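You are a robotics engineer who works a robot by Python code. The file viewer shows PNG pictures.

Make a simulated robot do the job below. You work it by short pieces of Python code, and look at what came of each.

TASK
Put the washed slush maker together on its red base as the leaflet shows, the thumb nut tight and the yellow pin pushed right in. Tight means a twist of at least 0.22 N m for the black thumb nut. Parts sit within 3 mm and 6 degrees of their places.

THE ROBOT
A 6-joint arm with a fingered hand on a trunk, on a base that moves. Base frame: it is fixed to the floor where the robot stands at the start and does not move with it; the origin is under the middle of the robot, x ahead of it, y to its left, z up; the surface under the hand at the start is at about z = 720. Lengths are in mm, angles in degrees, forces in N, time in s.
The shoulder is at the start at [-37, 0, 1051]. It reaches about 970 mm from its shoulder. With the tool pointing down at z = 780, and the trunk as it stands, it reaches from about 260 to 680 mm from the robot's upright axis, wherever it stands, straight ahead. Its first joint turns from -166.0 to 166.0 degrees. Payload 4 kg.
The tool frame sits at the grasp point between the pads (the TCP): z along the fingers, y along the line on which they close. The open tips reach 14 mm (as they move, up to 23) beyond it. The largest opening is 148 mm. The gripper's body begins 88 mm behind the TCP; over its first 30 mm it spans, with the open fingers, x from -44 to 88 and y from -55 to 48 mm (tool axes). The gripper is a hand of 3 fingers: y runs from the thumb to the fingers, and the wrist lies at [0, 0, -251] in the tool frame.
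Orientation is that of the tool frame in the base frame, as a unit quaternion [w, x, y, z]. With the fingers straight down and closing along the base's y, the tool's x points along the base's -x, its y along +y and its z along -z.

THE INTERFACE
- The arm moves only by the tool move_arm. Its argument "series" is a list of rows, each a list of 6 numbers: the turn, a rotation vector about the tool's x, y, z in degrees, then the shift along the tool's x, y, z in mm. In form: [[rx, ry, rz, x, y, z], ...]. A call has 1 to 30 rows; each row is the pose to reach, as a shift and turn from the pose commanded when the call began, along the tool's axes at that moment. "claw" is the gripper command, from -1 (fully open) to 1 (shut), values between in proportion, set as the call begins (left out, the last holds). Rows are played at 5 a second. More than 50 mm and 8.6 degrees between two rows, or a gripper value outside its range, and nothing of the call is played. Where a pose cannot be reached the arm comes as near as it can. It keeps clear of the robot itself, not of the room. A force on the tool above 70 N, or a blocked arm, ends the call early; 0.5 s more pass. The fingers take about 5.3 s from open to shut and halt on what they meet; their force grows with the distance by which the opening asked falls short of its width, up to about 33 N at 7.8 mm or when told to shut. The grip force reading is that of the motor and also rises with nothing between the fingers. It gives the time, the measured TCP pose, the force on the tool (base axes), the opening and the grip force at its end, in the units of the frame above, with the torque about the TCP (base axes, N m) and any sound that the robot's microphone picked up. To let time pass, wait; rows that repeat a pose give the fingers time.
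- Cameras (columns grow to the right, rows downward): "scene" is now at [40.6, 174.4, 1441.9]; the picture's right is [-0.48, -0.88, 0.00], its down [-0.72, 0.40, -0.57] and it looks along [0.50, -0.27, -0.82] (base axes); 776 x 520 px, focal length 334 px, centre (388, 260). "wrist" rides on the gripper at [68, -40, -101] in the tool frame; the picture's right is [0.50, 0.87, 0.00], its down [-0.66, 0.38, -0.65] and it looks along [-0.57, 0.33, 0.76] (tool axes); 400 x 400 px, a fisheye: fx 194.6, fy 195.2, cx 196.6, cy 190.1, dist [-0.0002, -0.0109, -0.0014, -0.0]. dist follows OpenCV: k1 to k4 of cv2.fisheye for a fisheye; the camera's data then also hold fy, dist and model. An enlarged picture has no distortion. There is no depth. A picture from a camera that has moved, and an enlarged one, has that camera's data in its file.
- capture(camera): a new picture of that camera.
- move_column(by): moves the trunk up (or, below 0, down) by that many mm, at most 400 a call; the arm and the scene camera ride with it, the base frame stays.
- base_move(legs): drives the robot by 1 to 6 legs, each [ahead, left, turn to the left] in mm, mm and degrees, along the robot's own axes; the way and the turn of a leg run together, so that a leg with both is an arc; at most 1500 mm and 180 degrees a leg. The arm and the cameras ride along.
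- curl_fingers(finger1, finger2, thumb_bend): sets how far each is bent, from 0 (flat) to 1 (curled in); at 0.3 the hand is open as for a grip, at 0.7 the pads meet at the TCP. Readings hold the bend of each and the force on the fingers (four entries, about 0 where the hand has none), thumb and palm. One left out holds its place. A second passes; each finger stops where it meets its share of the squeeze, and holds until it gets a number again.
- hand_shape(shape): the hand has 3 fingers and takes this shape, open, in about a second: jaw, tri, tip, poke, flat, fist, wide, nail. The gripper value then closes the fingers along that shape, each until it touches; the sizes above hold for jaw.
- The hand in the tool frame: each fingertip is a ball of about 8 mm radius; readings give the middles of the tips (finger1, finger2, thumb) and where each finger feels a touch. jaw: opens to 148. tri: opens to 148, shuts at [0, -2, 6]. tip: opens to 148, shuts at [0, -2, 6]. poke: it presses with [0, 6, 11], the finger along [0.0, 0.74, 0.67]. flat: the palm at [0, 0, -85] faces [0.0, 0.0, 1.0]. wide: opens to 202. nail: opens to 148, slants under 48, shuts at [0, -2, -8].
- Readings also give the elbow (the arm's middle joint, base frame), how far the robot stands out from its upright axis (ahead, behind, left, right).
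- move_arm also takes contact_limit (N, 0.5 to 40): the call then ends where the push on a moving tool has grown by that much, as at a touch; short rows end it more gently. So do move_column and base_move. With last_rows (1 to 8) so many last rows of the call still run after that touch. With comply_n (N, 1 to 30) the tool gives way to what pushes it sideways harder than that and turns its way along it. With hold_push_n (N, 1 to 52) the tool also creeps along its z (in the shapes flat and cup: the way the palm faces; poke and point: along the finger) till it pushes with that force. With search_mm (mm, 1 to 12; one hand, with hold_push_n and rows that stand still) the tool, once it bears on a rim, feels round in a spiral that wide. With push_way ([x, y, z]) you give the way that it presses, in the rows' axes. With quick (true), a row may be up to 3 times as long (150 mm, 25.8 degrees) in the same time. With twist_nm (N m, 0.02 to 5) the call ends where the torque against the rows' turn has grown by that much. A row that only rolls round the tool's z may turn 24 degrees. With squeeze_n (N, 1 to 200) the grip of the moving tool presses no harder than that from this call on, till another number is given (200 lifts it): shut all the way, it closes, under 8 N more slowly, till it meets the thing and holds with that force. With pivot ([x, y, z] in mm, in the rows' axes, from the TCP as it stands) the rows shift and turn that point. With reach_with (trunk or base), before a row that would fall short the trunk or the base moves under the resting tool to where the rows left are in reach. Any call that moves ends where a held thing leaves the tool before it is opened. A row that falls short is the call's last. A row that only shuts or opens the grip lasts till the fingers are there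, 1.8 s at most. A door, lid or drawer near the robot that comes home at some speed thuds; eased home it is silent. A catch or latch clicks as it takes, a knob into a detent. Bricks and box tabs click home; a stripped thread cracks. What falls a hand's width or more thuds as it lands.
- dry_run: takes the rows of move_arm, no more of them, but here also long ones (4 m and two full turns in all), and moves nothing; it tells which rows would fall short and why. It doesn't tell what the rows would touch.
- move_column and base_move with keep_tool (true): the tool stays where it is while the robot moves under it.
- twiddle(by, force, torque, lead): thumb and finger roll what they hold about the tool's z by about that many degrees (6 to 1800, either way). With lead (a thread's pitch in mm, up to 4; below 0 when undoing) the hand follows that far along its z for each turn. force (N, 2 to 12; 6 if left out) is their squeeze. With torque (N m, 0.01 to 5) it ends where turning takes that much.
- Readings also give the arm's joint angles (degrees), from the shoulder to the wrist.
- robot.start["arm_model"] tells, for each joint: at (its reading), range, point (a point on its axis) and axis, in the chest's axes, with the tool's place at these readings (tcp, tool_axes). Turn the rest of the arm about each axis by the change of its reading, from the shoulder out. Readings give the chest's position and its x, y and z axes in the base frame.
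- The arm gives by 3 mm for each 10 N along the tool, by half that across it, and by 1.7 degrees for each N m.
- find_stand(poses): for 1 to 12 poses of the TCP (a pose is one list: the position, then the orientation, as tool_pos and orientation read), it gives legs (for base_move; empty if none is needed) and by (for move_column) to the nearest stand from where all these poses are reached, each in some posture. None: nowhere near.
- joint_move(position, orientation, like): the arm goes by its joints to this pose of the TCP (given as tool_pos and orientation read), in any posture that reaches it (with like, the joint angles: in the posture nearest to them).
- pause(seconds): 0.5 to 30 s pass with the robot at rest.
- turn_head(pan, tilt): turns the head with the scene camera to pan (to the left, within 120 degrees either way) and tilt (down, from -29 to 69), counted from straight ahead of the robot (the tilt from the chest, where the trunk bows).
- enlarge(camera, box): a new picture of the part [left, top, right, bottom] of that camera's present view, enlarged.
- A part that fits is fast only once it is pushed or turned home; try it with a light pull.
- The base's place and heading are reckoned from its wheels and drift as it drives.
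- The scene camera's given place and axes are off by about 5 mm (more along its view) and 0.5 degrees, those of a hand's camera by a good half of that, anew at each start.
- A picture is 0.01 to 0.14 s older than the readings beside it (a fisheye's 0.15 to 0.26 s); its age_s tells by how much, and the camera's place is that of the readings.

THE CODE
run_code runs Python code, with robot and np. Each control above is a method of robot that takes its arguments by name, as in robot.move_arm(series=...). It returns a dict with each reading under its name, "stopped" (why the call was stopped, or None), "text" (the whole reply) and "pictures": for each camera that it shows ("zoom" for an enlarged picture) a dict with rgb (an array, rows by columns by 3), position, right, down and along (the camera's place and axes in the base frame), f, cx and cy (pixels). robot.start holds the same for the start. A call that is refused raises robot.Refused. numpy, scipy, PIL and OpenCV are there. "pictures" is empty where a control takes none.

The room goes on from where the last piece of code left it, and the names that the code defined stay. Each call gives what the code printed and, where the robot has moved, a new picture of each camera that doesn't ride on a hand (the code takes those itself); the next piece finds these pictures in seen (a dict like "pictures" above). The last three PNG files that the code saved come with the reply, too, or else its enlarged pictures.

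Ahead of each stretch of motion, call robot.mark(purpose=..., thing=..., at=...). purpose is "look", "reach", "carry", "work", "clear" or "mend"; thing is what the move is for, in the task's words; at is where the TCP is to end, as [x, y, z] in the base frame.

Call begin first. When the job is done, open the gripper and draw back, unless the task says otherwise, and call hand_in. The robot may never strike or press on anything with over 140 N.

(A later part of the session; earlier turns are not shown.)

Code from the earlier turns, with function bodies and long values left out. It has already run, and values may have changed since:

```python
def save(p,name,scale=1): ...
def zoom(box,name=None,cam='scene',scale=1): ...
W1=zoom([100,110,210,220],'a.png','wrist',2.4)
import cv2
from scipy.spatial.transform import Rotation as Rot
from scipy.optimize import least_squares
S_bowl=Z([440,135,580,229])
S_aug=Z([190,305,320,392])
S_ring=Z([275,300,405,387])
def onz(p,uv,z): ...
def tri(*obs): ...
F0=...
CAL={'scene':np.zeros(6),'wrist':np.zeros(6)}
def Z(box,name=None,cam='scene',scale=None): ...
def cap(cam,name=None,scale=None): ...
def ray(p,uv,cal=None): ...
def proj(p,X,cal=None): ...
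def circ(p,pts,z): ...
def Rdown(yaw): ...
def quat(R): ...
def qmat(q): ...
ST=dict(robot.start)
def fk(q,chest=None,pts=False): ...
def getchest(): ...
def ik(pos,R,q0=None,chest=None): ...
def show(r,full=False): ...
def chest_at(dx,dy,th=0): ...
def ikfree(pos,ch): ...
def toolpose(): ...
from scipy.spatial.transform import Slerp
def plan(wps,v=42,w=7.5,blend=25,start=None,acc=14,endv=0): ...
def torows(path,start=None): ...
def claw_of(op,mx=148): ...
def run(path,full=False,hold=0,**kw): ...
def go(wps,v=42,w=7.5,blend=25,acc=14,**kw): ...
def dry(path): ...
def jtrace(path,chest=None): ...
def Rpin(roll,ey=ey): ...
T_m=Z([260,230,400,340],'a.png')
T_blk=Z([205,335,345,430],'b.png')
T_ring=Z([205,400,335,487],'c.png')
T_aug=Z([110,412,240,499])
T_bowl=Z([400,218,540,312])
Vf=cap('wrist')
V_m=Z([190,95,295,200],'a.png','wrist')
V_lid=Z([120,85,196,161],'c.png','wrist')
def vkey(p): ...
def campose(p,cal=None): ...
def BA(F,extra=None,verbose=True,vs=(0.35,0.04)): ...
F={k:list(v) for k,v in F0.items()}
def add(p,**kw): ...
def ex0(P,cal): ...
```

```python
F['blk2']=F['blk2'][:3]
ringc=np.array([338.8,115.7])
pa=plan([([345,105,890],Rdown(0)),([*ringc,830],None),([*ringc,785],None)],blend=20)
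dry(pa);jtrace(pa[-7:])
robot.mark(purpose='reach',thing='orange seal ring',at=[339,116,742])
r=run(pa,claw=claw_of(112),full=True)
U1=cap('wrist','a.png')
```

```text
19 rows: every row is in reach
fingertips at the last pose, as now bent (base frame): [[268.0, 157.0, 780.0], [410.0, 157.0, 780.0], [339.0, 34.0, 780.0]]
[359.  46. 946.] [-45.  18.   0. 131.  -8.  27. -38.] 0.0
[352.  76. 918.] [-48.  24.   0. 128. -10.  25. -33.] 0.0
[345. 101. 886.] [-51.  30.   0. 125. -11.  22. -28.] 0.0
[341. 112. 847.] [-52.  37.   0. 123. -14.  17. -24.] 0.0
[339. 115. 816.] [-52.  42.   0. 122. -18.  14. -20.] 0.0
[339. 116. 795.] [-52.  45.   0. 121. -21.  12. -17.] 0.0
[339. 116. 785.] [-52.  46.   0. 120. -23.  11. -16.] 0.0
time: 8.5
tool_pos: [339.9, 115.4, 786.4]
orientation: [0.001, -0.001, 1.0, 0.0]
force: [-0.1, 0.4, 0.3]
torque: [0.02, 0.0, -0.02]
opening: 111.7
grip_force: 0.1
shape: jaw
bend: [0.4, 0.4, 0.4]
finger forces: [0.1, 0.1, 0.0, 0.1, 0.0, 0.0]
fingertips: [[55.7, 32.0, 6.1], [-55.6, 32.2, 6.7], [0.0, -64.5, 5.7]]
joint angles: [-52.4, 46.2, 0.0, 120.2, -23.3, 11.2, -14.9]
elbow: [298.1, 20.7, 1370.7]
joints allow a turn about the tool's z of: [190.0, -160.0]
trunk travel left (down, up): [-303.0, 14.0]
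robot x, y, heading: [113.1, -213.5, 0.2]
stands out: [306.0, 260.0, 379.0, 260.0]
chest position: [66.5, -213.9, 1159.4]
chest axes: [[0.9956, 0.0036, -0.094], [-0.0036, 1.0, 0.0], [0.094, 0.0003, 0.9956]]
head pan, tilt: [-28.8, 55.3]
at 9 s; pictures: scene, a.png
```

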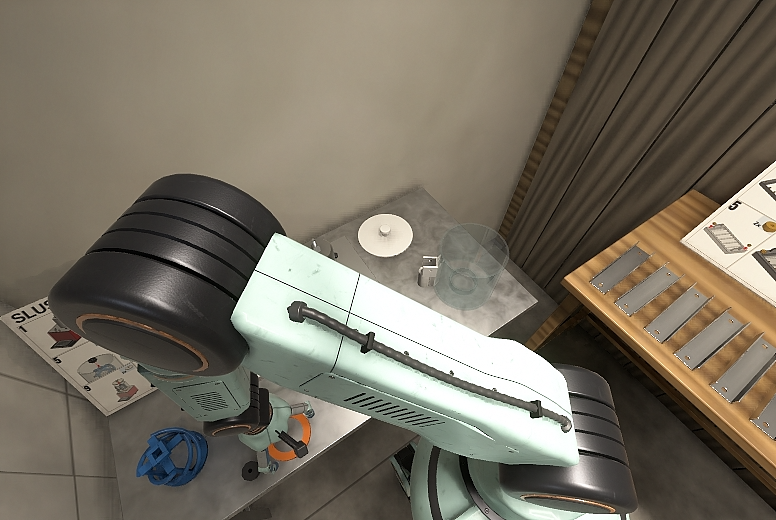

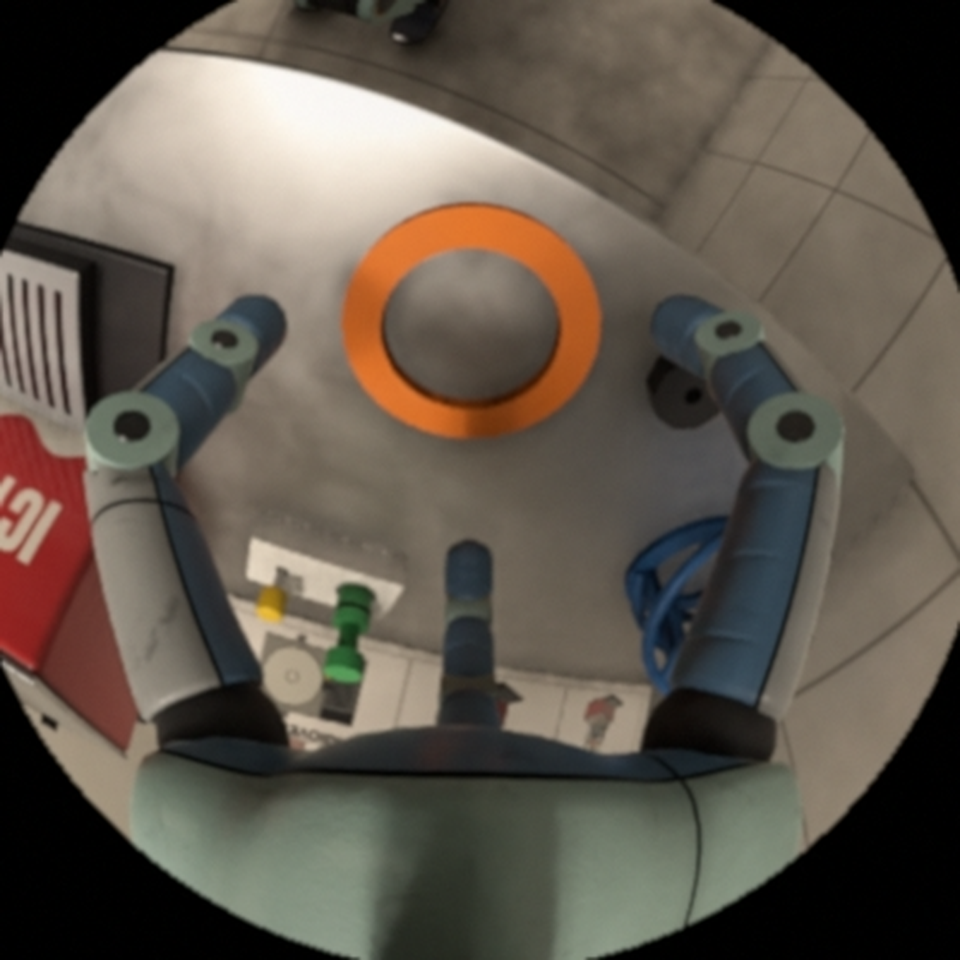

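```python
U1r=Z([132,70,262,200],'a.png','wrist');U1b=Z([90,205,180,295],'b.png','wrist');U1s=Z([220,385,350,472],'c.png')
U1n=Z([255,130,325,200],None,'wrist');U1t=Z([30,80,100,150],None,'wrist');U1a=Z([250,205,330,285],None,'wrist')
tpU1=toolpose();ftU1=np.array(ST['fingertips'])
from scipy.ndimage import map_coordinates
def edge_circle(p,c,r,Rn=np.eye(3),ang=None,search=8,feat=None,sign=0,minc=4):
    """edge points near the projected circle; returns display px, angle, strength"""
    img=p['rgb'].astype(float);g=feat(img) if feat else img.mean(2)
    g=cv2.GaussianBlur(g,(0,0),0.8)
    ang=np.radians(np.arange(0,360,5) if ang is None else np.array(ang));out=[]
    for a in ang:
        u=Rn@[np.cos(a),np.sin(a),0];t=Rn@[-np.sin(a),np.cos(a),0]
        q=proj(p,c+r*u)/p['s'];tt=proj(p,c+r*u+.1*t)/p['s']-q;n=np.array([tt[1],-tt[0]]);n/=np.linalg.norm(n)
        if n@(proj(p,c+(r+.1)*u)/p['s']-q)<0:n=-n
        s=np.arange(-search,search+.01,.25);pts=q+s[:,None]*n
        if pts.min()<1 or pts[:,0].max()>g.shape[1]-1 or pts[:,1].max()>g.shape[0]-1: continue
        v=map_coordinates(g,[pts[:,1]-.5,pts[:,0]-.5],order=3);d=np.gradient(v)*4
        d=np.abs(d) if sign==0 else d*sign
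        i=np.argmax(d)
        if d[i]>minc and 0<i<len(s)-1: out.append(pts[i]*p['s'])
    return np.array(out)
def onplane(p,uv,c,n):
    o,d=ray(p,uv);return o+d*((c-o)@n)/(d@n)
def fitc(p,pts,c,Rn=np.eye(3)):
    Q=np.array([(onplane(p,uv,c,Rn[:,2])-c)@Rn for uv in pts])[:,:2]
    s=least_squares(lambda v:np.linalg.norm(Q-v[:2],axis=1)-v[2],np.r_[0,0,np.linalg.norm(Q,axis=1).mean()],loss='cauchy',f_scale=.2)
    return c+Rn@[s.x[0],s.x[1],0],round(s.x[2],2),round(float(np.median(np.abs(s.fun))),2),len(pts)
orange=lambda im:im[...,0]-im[...,2]
for zz in (724,727,730):
    c=np.r_[ringc,zz]
    print(zz,fitc(U1r,edge_circle(U1r,c,50,search=14,feat=orange,sign=-1),c),fitc(U1r,edge_circle(U1r,c,34.5,search=14,feat=orange,sign=1),c))
```

```text
724 (array([340.74, 115.28, 724.  ]), np.float64(50.27), 0.07, 72) (array([340.74, 115.33, 724.  ]), np.float64(34.7), 0.04, 72)
727 (array([339.46, 114.57, 727.  ]), np.float64(49.34), 0.06, 72) (array([339.47, 114.61, 727.  ]), np.float64(34.05), 0.04, 72)
730 (array([338.19, 113.86, 730.  ]), np.float64(48.41), 0.05, 72) (array([338.21, 113.91, 730.  ]), np.float64(33.42), 0.03, 72)
at 9 s; pictures: a.png, b.png, c.png
```

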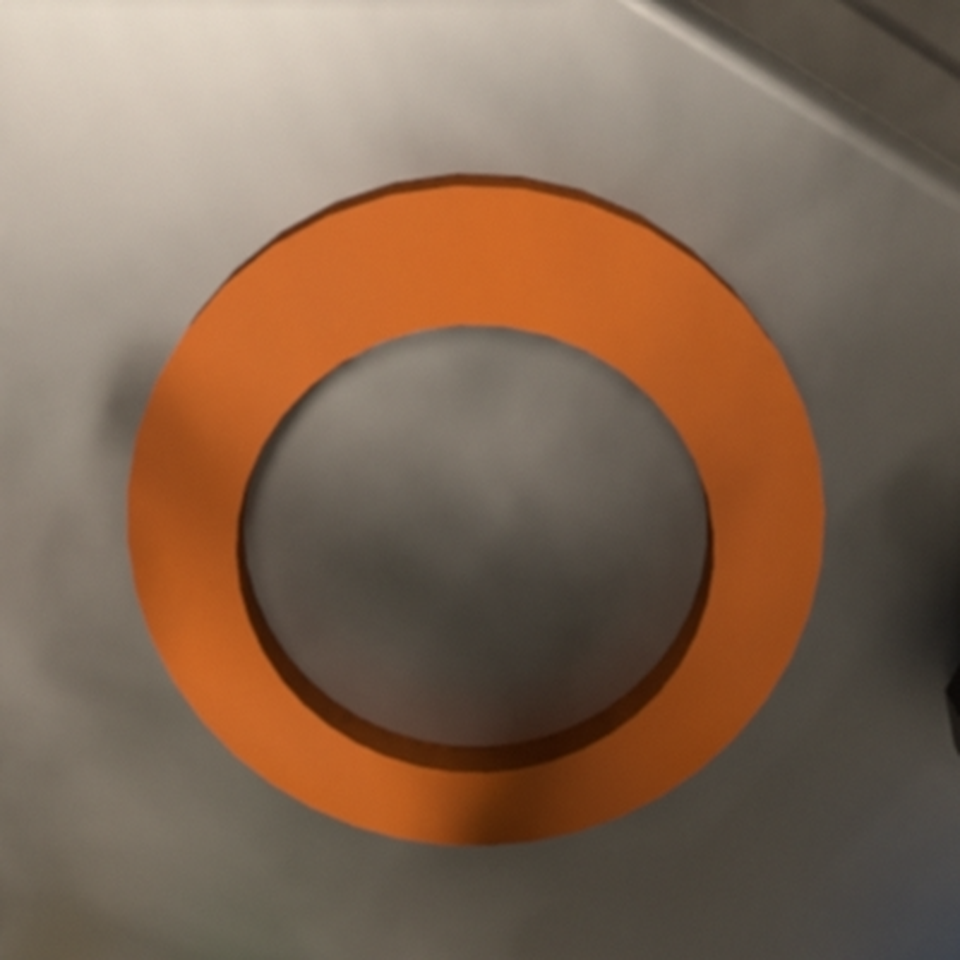

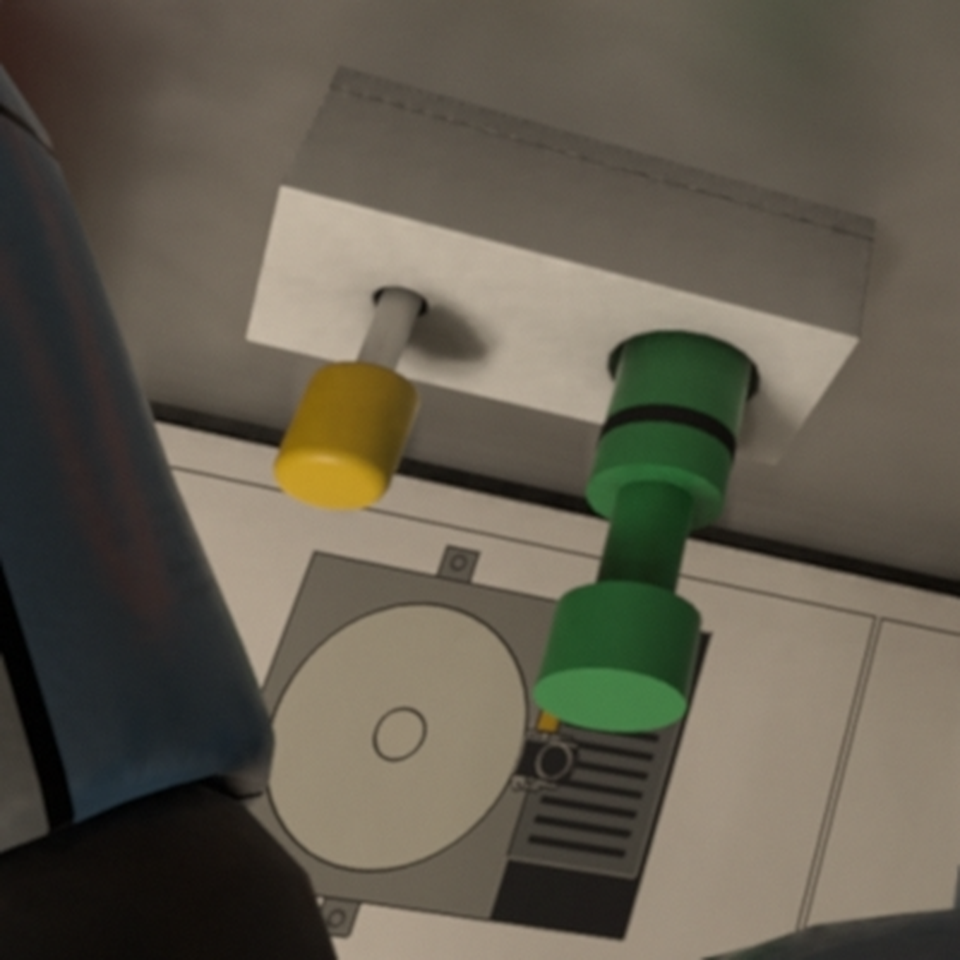

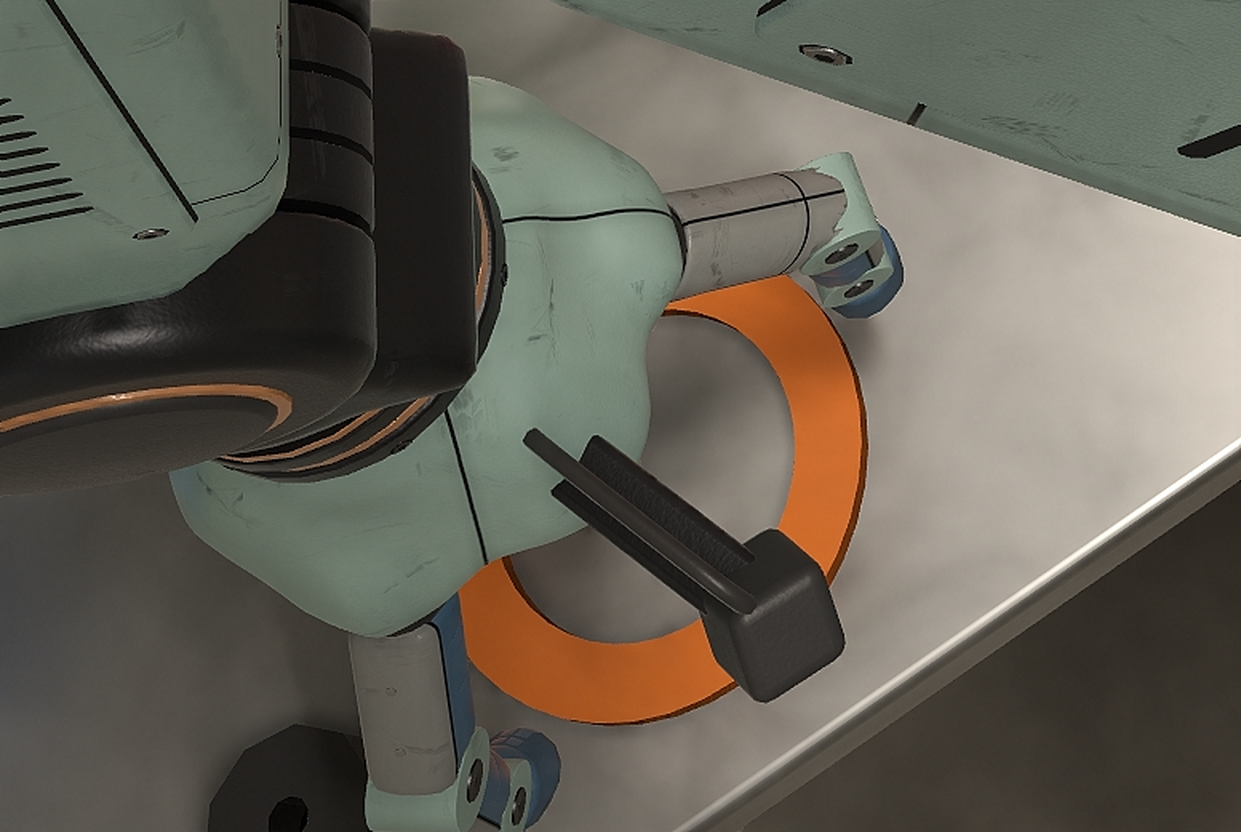

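```python
def line(d,steps,R=None):
    p,R0=toolpose();d=np.array(d,float);s=np.cumsum(steps);s=s/s[-1]
    if R is None: return [(p+d*k,R0) for k in s]
    sl=Slerp([0,1],Rot.from_matrix([R0,R]));return [(p+d*k,sl(min(k,1)).as_matrix()) for k in s]
r=run(line([0,-.3,-58],[5]*8+[4,3,2,1.5,1.5,1.5,1.5,1.5,1.5]),contact_limit=3,full=True)
U2=Z([70,80,330,280],'a.png','wrist')
```

```text
time: 12.0
tool_pos: [338.6, 113.8, 735.3]
orientation: [0.0, -0.002, 1.0, 0.001]
force: [-0.1, 0.6, 0.7]
torque: [0.04, 0.05, -0.02]
opening: 111.7
grip_force: 0.1
shape: jaw
bend: [0.4, 0.4, 0.4]
finger forces: [1.0, 0.0, 0.1, 0.0, 0.1, 0.0]
fingertips: [[55.7, 32.0, 6.1], [-56.1, 32.0, 5.6], [0.0, -64.5, 5.7]]
touch: [[58.9, 33.3, 15.0], -, -]
joint angles: [-51.7, 54.1, 0.0, 117.0, -37.8, 6.9, -0.9]
elbow: [313.7, 43.4, 1327.0]
joints allow a turn about the tool's z of: [180.0, -170.0]
trunk travel left (down, up): [-303.0, 14.0]
robot x, y, heading: [113.1, -213.5, 0.2]
stands out: [306.0, 260.0, 377.0, 260.0]
chest position: [66.4, -213.9, 1159.4]
chest axes: [[0.9956, 0.0036, -0.094], [-0.0036, 1.0, 0.0001], [0.094, 0.0003, 0.9956]]
head pan, tilt: [-28.8, 55.3]
stopped in row 15: the force on the tool changed by as much as was asked; the commanded pose now lies on the row's line, as far along as the tool got
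at 12 s; pictures: scene, a.png
```

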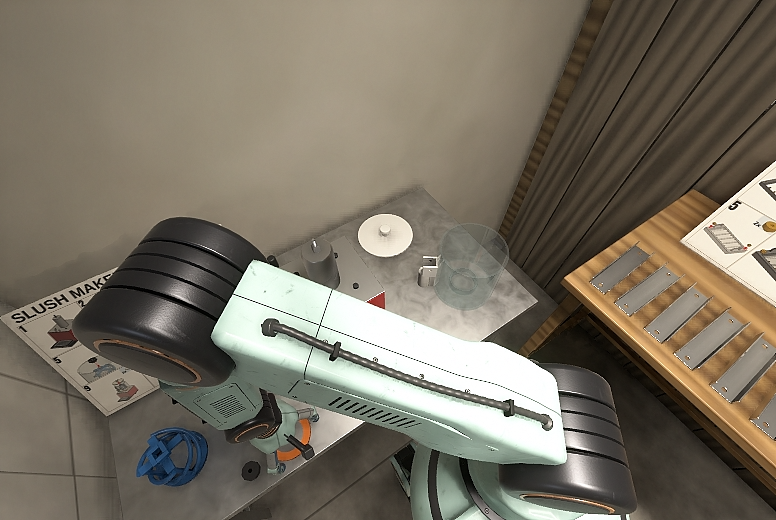

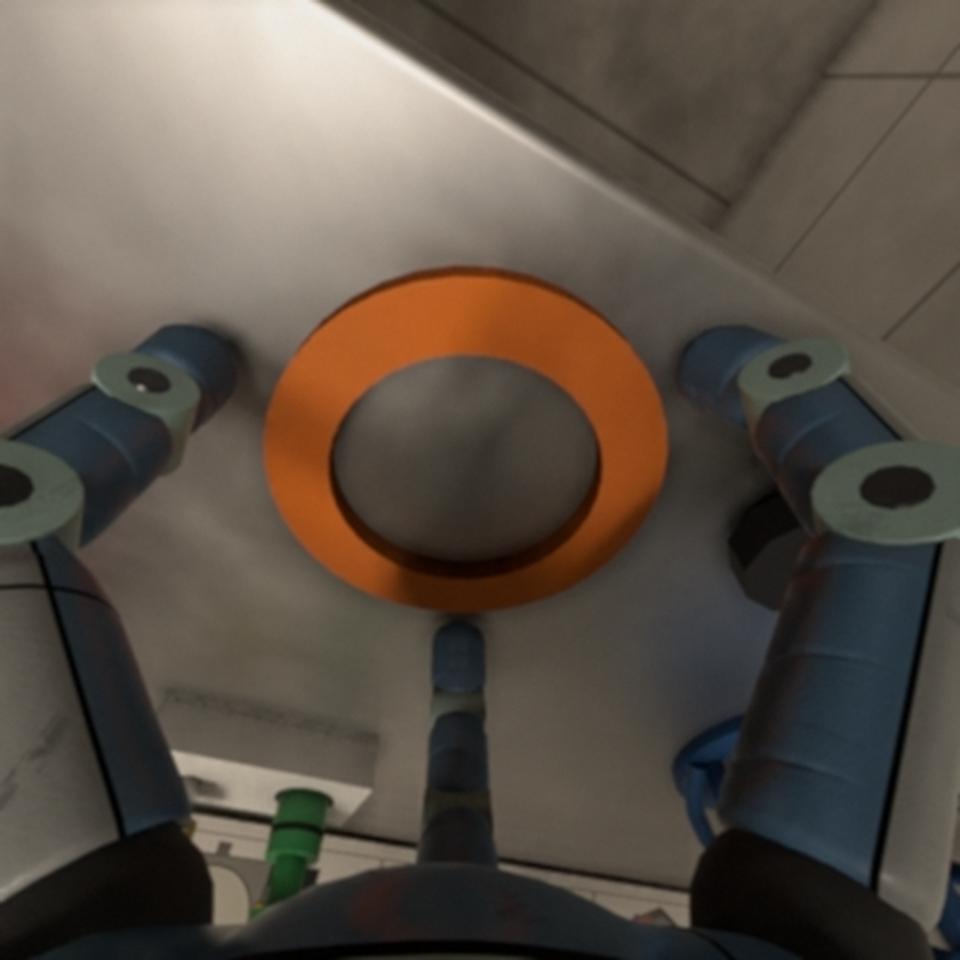

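```python
r=robot.move_arm(series=[[0,0,0,-.8,.8,0]]*3,claw=1,squeeze_n=9,hold_push_n=3);show(r,True)
U3=Z([70,80,330,280],'a.png','wrist')
```

```text
time: 13.1
tool_pos: [338.4, 116.6, 733.5]
orientation: [0.001, -0.002, 1.0, 0.0]
force: [0.4, 0.7, 1.5]
mean force: [-0.06, 0.02, 0.89]
torque: [0.02, 0.0, -0.04]
opening: 96.6
grip_force: 6.2
shape: jaw
bend: [0.44, 0.45, 0.43]
finger forces: [1.4, 1.6, 0.0, 0.0, 0.7, 0.0]
fingertips: [[49.0, 28.3, 6.4], [-46.7, 27.2, 6.3], [-0.6, -57.7, 6.7]]
touch: [[45.1, 26.1, 9.0], [-42.9, 24.4, 8.6], [-1.3, -51.4, 6.9]]
joint angles: [-51.8, 54.2, 0.0, 116.6, -36.8, 7.2, -1.7]
elbow: [313.2, 46.7, 1324.2]
joints allow a turn about the tool's z of: [180.0, -170.0]
trunk travel left (down, up): [-303.0, 14.0]
robot x, y, heading: [113.1, -213.5, 0.2]
stands out: [305.0, 260.0, 378.0, 260.0]
chest position: [66.5, -213.8, 1159.4]
chest axes: [[0.9956, 0.0036, -0.094], [-0.0036, 1.0, 0.0], [0.094, 0.0003, 0.9956]]
head pan, tilt: [-28.8, 55.3]
at 13 s; pictures: scene, a.png
```

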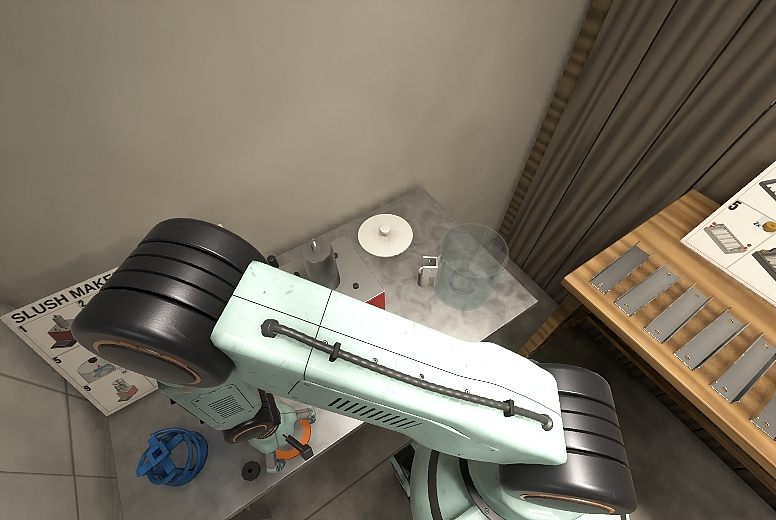

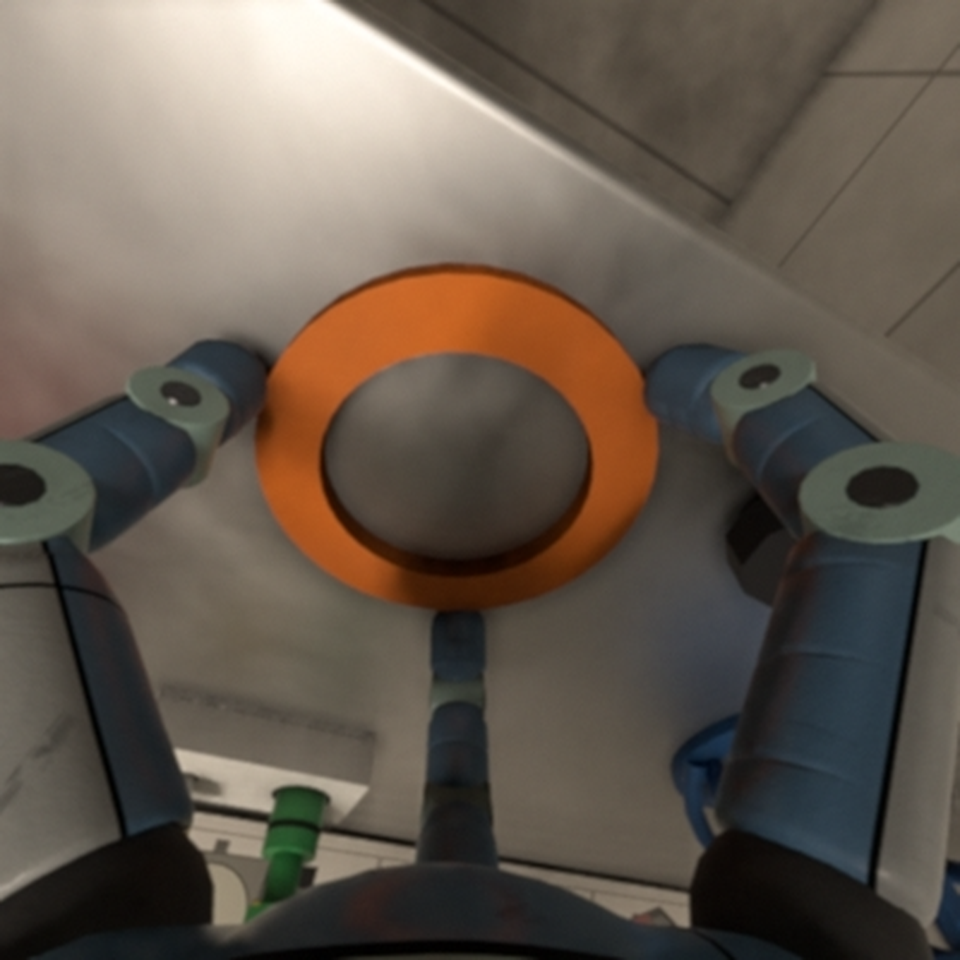

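```python
robot.mark(purpose='carry',thing='orange seal ring',at=[574.6,-98,947])
r=run(line([0,0,30],[0.01,2,5,8,8,7]),full=True)
U4=Z([110,95,280,265],'a.png','wrist')
def ring_in_hand(p):
    tp,tR=toolpose();c=tp+tR@[0,0,7.5]
    po=edge_circle(p,c,50,tR,search=14,feat=orange,sign=-1);pi=edge_circle(p,c,34.5,tR,search=14,feat=orange,sign=1)
    def f(v):
        Rn=tR@Rot.from_rotvec([v[3],v[4],0]).as_matrix();cc=tp+tR@v[:3]
        return np.r_[[np.linalg.norm(onplane(p,uv,cc,Rn[:,2])-cc)-49.85 for uv in po],[np.linalg.norm(onplane(p,uv,cc,Rn[:,2])-cc)-34.41 for uv in pi]]
    s=least_squares(f,[0,0,7.5,0,0],loss='cauchy',f_scale=.15);print('ring top in tool',s.x[:3],'tilt',np.degrees(s.x[3:]),np.median(abs(s.fun)));return s.x
rh=ring_in_hand(U4)
```

```text
time: 14.8
tool_pos: [337.4, 115.4, 765.2]
orientation: [0.002, -0.002, 1.0, 0.001]
force: [-0.4, -0.3, -0.7]
torque: [-0.04, 0.0, -0.03]
opening: 93.5
grip_force: 8.3
shape: jaw
bend: [0.45, 0.46, 0.44]
finger forces: [7.0, 6.6, 0.1, 0.0, 6.6, 0.0]
fingertips: [[46.1, 27.0, 6.2], [-45.8, 26.5, 6.4], [0.7, -56.6, 6.3]]
touch: [[43.2, 24.7, 6.3], [-42.0, 23.1, 8.3], [-1.4, -50.9, 8.3]]
joint angles: [-52.3, 49.5, 0.0, 119.0, -28.8, 9.2, -9.4]
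elbow: [302.6, 32.9, 1350.4]
joints allow a turn about the tool's z of: [180.0, -160.0]
trunk travel left (down, up): [-303.0, 14.0]
robot x, y, heading: [113.1, -213.5, 0.2]
stands out: [303.0, 260.0, 377.0, 260.0]
chest position: [66.5, -213.8, 1159.4]
chest axes: [[0.9956, 0.0036, -0.094], [-0.0036, 1.0, 0.0], [0.094, 0.0003, 0.9956]]
head pan, tilt: [-28.8, 55.3]
ring top in tool [-1.3  -2.23  8.29] tilt [-0.02  0.29] 0.08988437312871511
at 15 s; pictures: scene, a.png
```

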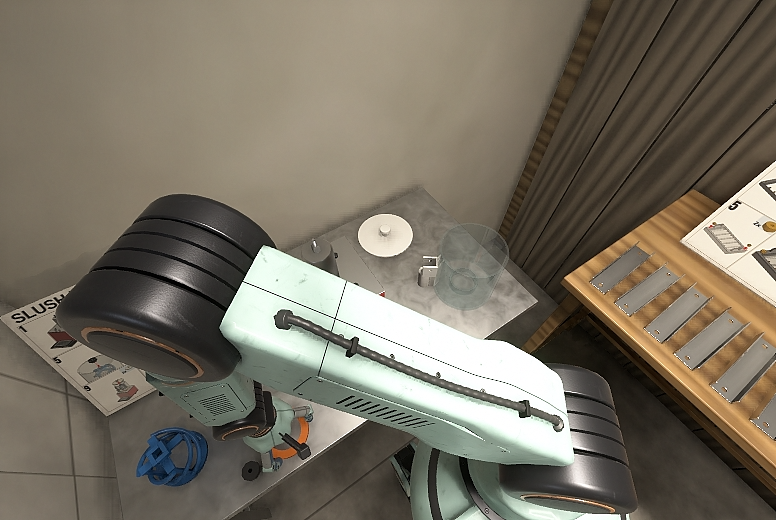

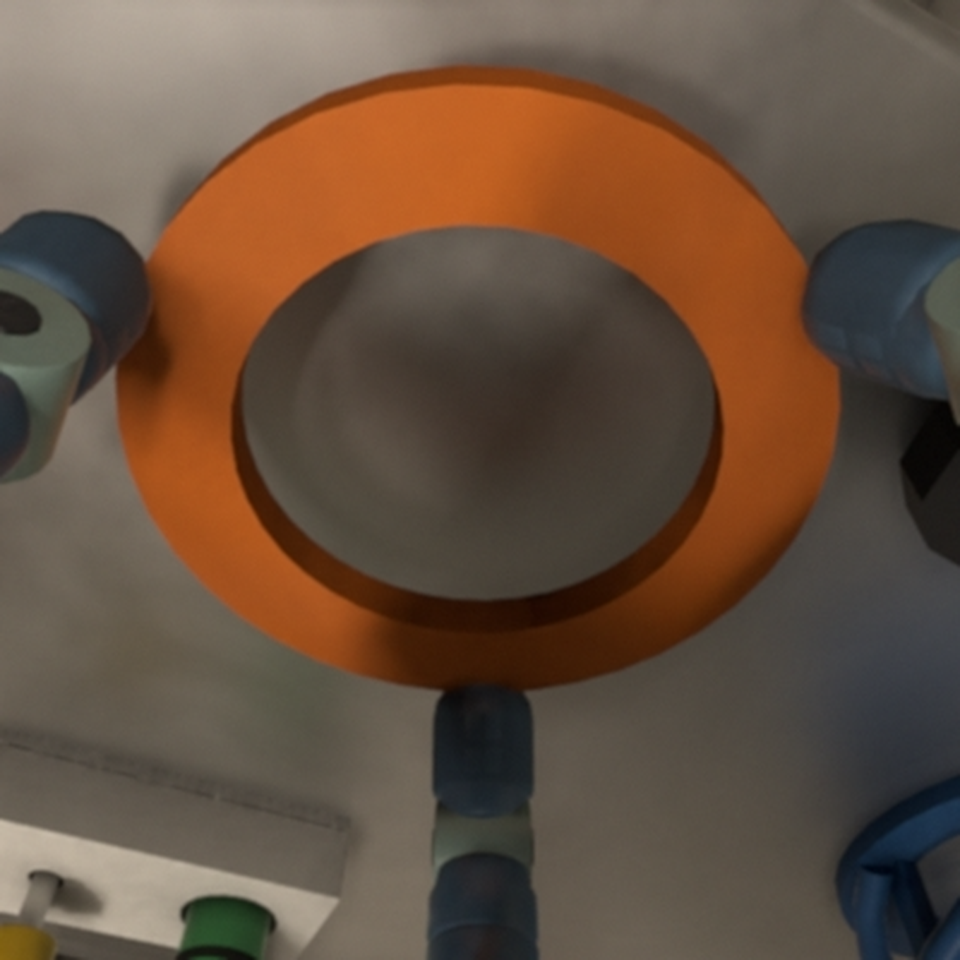

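```python
C=np.array([574.6,-98.0])
tgt=C-(Rdown(0)@[rh[0],rh[1],0])[:2]
pa=plan([([345,108,850],Rdown(0)),([470,-5,1070],None),([*tgt,1085],None),([*tgt,1030],None)],v=36,blend=15,acc=10)
print(np.array([p for p,R in pa]).round(0)[-9:])
r=run(pa,full=True)
U5=Z([110,95,280,265],'a.png','wrist');rh=ring_in_hand(U5)
U5s=Z([255,195,385,282],'b.png');U5f=cap('wrist','c.png')
```

```text
[[ 457.    7. 1047.]
 [ 476.  -11. 1069.]
 [ 502.  -33. 1075.]
 [ 528.  -56. 1078.]
 [ 553.  -78. 1082.]
 [ 572.  -94. 1073.]
 [ 573.  -96. 1051.]
 [ 573.  -96. 1037.]
 [ 573.  -96. 1030.]]
time: 16.4
tool_pos: [393.9, 70.8, 923.9]
orientation: [-0.005, 0.003, 1.0, 0.001]
force: [0.2, -0.6, -0.6]
torque: [0.01, 0.02, 0.01]
opening: 55.9
grip_force: 0.0
shape: jaw
bend: [0.56, 0.56, 0.54]
finger forces: [0.0, 0.0, 0.0, 0.1, 0.0, 0.1]
fingertips: [[29.0, 17.0, 6.5], [-29.1, 15.9, 5.7], [-0.2, -38.3, 6.1]]
joint angles: [-43.5, 25.6, 0.0, 122.6, -7.0, 28.4, -39.9]
elbow: [268.8, -78.7, 1461.2]
joints allow a turn about the tool's z of: [210.0, -130.0]
trunk travel left (down, up): [-303.0, 14.0]
robot x, y, heading: [113.1, -213.5, 0.2]
stands out: [352.0, 260.0, 354.0, 260.0]
chest position: [66.4, -214.4, 1159.4]
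chest axes: [[0.9956, 0.0037, -0.0939], [-0.0037, 1.0, 0.0005], [0.0939, -0.0001, 0.9956]]
head pan, tilt: [-28.8, 55.3]
heard: thud
stopped in row 7: the held thing left the tool; the commanded pose is now the measured one
ring top in tool [ 6.55 -5.12 -6.1 ] tilt [-6.97 11.75] 0.6821110070819572
at 18 s; pictures: scene, a.png, b.png, c.png
```

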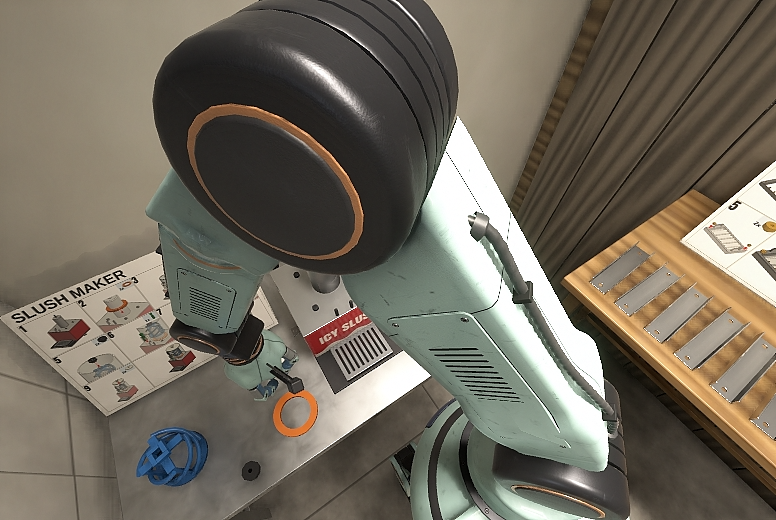

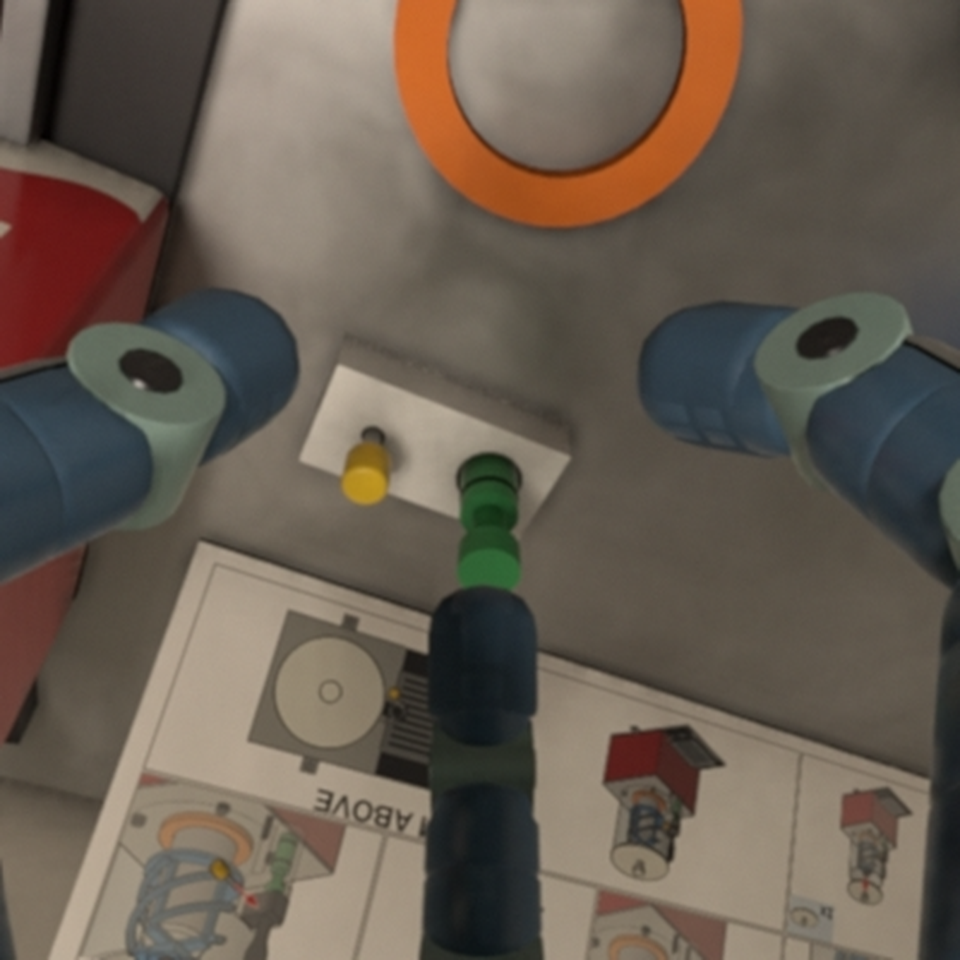

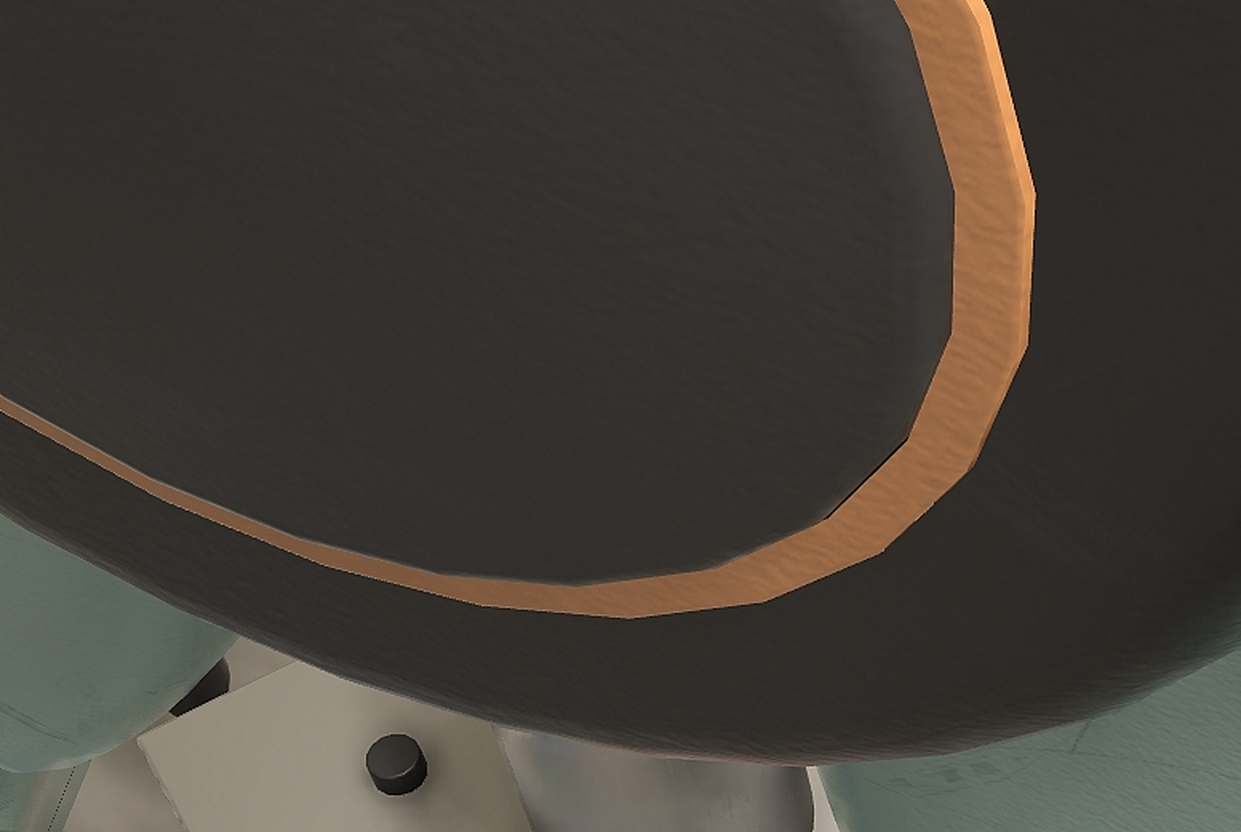

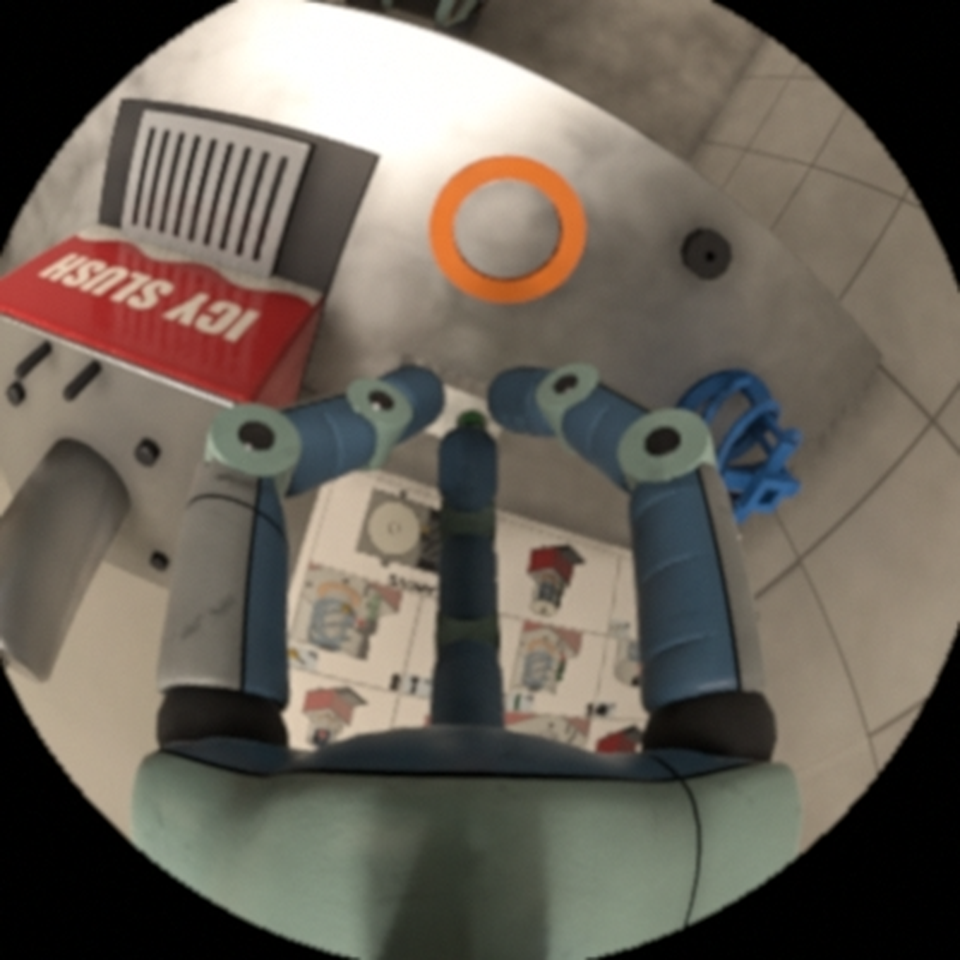

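```python
campose(U1r)
Rct=tpU1[1].T@U1r['_R'];pct=tpU1[1].T@(U1r['position']-tpU1[0]);print(pct,Rct.round(4))
campose(W1);R_=np.diag([-1.,1,-1]);print(R_.T@(W1['position']-np.array(robot.start['tool_pos'])))
def tool_of(p):
    campose(p);R=p['_R']@Rct.T;return np.array(p['position'])-R@pct,R
def ring_in_hand(p,c0=(0,0,7.5),search=14):
    tp,tR=tool_of(p);c=tp+tR@c0
    po=edge_circle(p,c,50,tR,search=search,feat=orange,sign=-1);pi=edge_circle(p,c,34.5,tR,search=search,feat=orange,sign=1)
    def f(v):
        Rn=tR@Rot.from_rotvec([v[3],v[4],0]).as_matrix();cc=tp+tR@v[:3]
        return np.r_[[np.linalg.norm(onplane(p,uv,cc,Rn[:,2])-cc)-49.85 for uv in po],[np.linalg.norm(onplane(p,uv,cc,Rn[:,2])-cc)-34.41 for uv in pi]]
    s=least_squares(f,[*c0,0,0],loss='cauchy',f_scale=.15);print('ring top in tool',s.x[:3],'tilt',np.degrees(s.x[3:]),round(np.median(abs(s.fun)),2),'world',tp+tR@s.x[:3],'tool',tp);return s.x
ring_in_hand(U1r,(0,0,60))
for p in (U2,U3,U4): ring_in_hand(p)
# ring thickness from the inner wall
tp,tR=tool_of(U4)
for h in (5,6,7,8):
    c=tp+tR@[-1.3,-2.23,8.29+h];print(h,np.linalg.norm(onplane(U4,(478,600),c,tR[:,2])-c))
U6=Z([150,45,270,165],None,'wrist')
U6f=Z([135,130,260,230],'a.png','wrist')
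U6m=Z([0,110,110,220],'b.png','wrist');U6a=Z([265,140,345,220],'c.png','wrist');U6n=Z([260,72,328,140],None,'wrist');U6t=Z([110,35,178,103],None,'wrist')
c=np.array([365,85,726.3]);c=onz(U5f,(508,230),726.3);print(c)
for _ in range(2): c,*rest=fitc(U6,edge_circle(U6,c,50,search=20,feat=orange,sign=-1),c);print(c,rest)
```

```text
[  69.48  -39.06 -101.44] [[ 0.5  -0.65 -0.57]
 [ 0.87  0.38  0.33]
 [ 0.   -0.65  0.76]]
[  67.6  -42.4 -102.4]
ring top in tool [-0.15 -0.36 61.15] tilt [ 0.14 -0.15] 0.05 world [340.17 115.04 725.25] tool [339.9 115.4 786.4]
ring top in tool [0.64 1.15 7.24] tilt [ 0.69 -0.17] 0.1 world [338.96 113.86 728.87] tool [339.6  112.68 736.11]
ring top in tool [-0.17 -1.06  7.62] tilt [ 0.52 -0.16] 0.13 world [340.49 114.29 727.41] tool [340.32 115.32 735.03]
ring top in tool [-0.35 -1.72  8.11] tilt [0.07 0.28] 0.09 world [338.74 113.18 756.94] tool [338.37 114.87 765.05]
5 31.366104465496996
6 32.329699546626706
7 33.29335227998045
8 34.25705780027872
[374.03  82.69 726.3 ]
[375.04  83.73 726.3 ] [np.float64(50.16), 0.06, 72]
[375.04  83.74 726.3 ] [np.float64(50.16), 0.03, 72]
at 18 s; pictures: a.png, b.png, c.png
```

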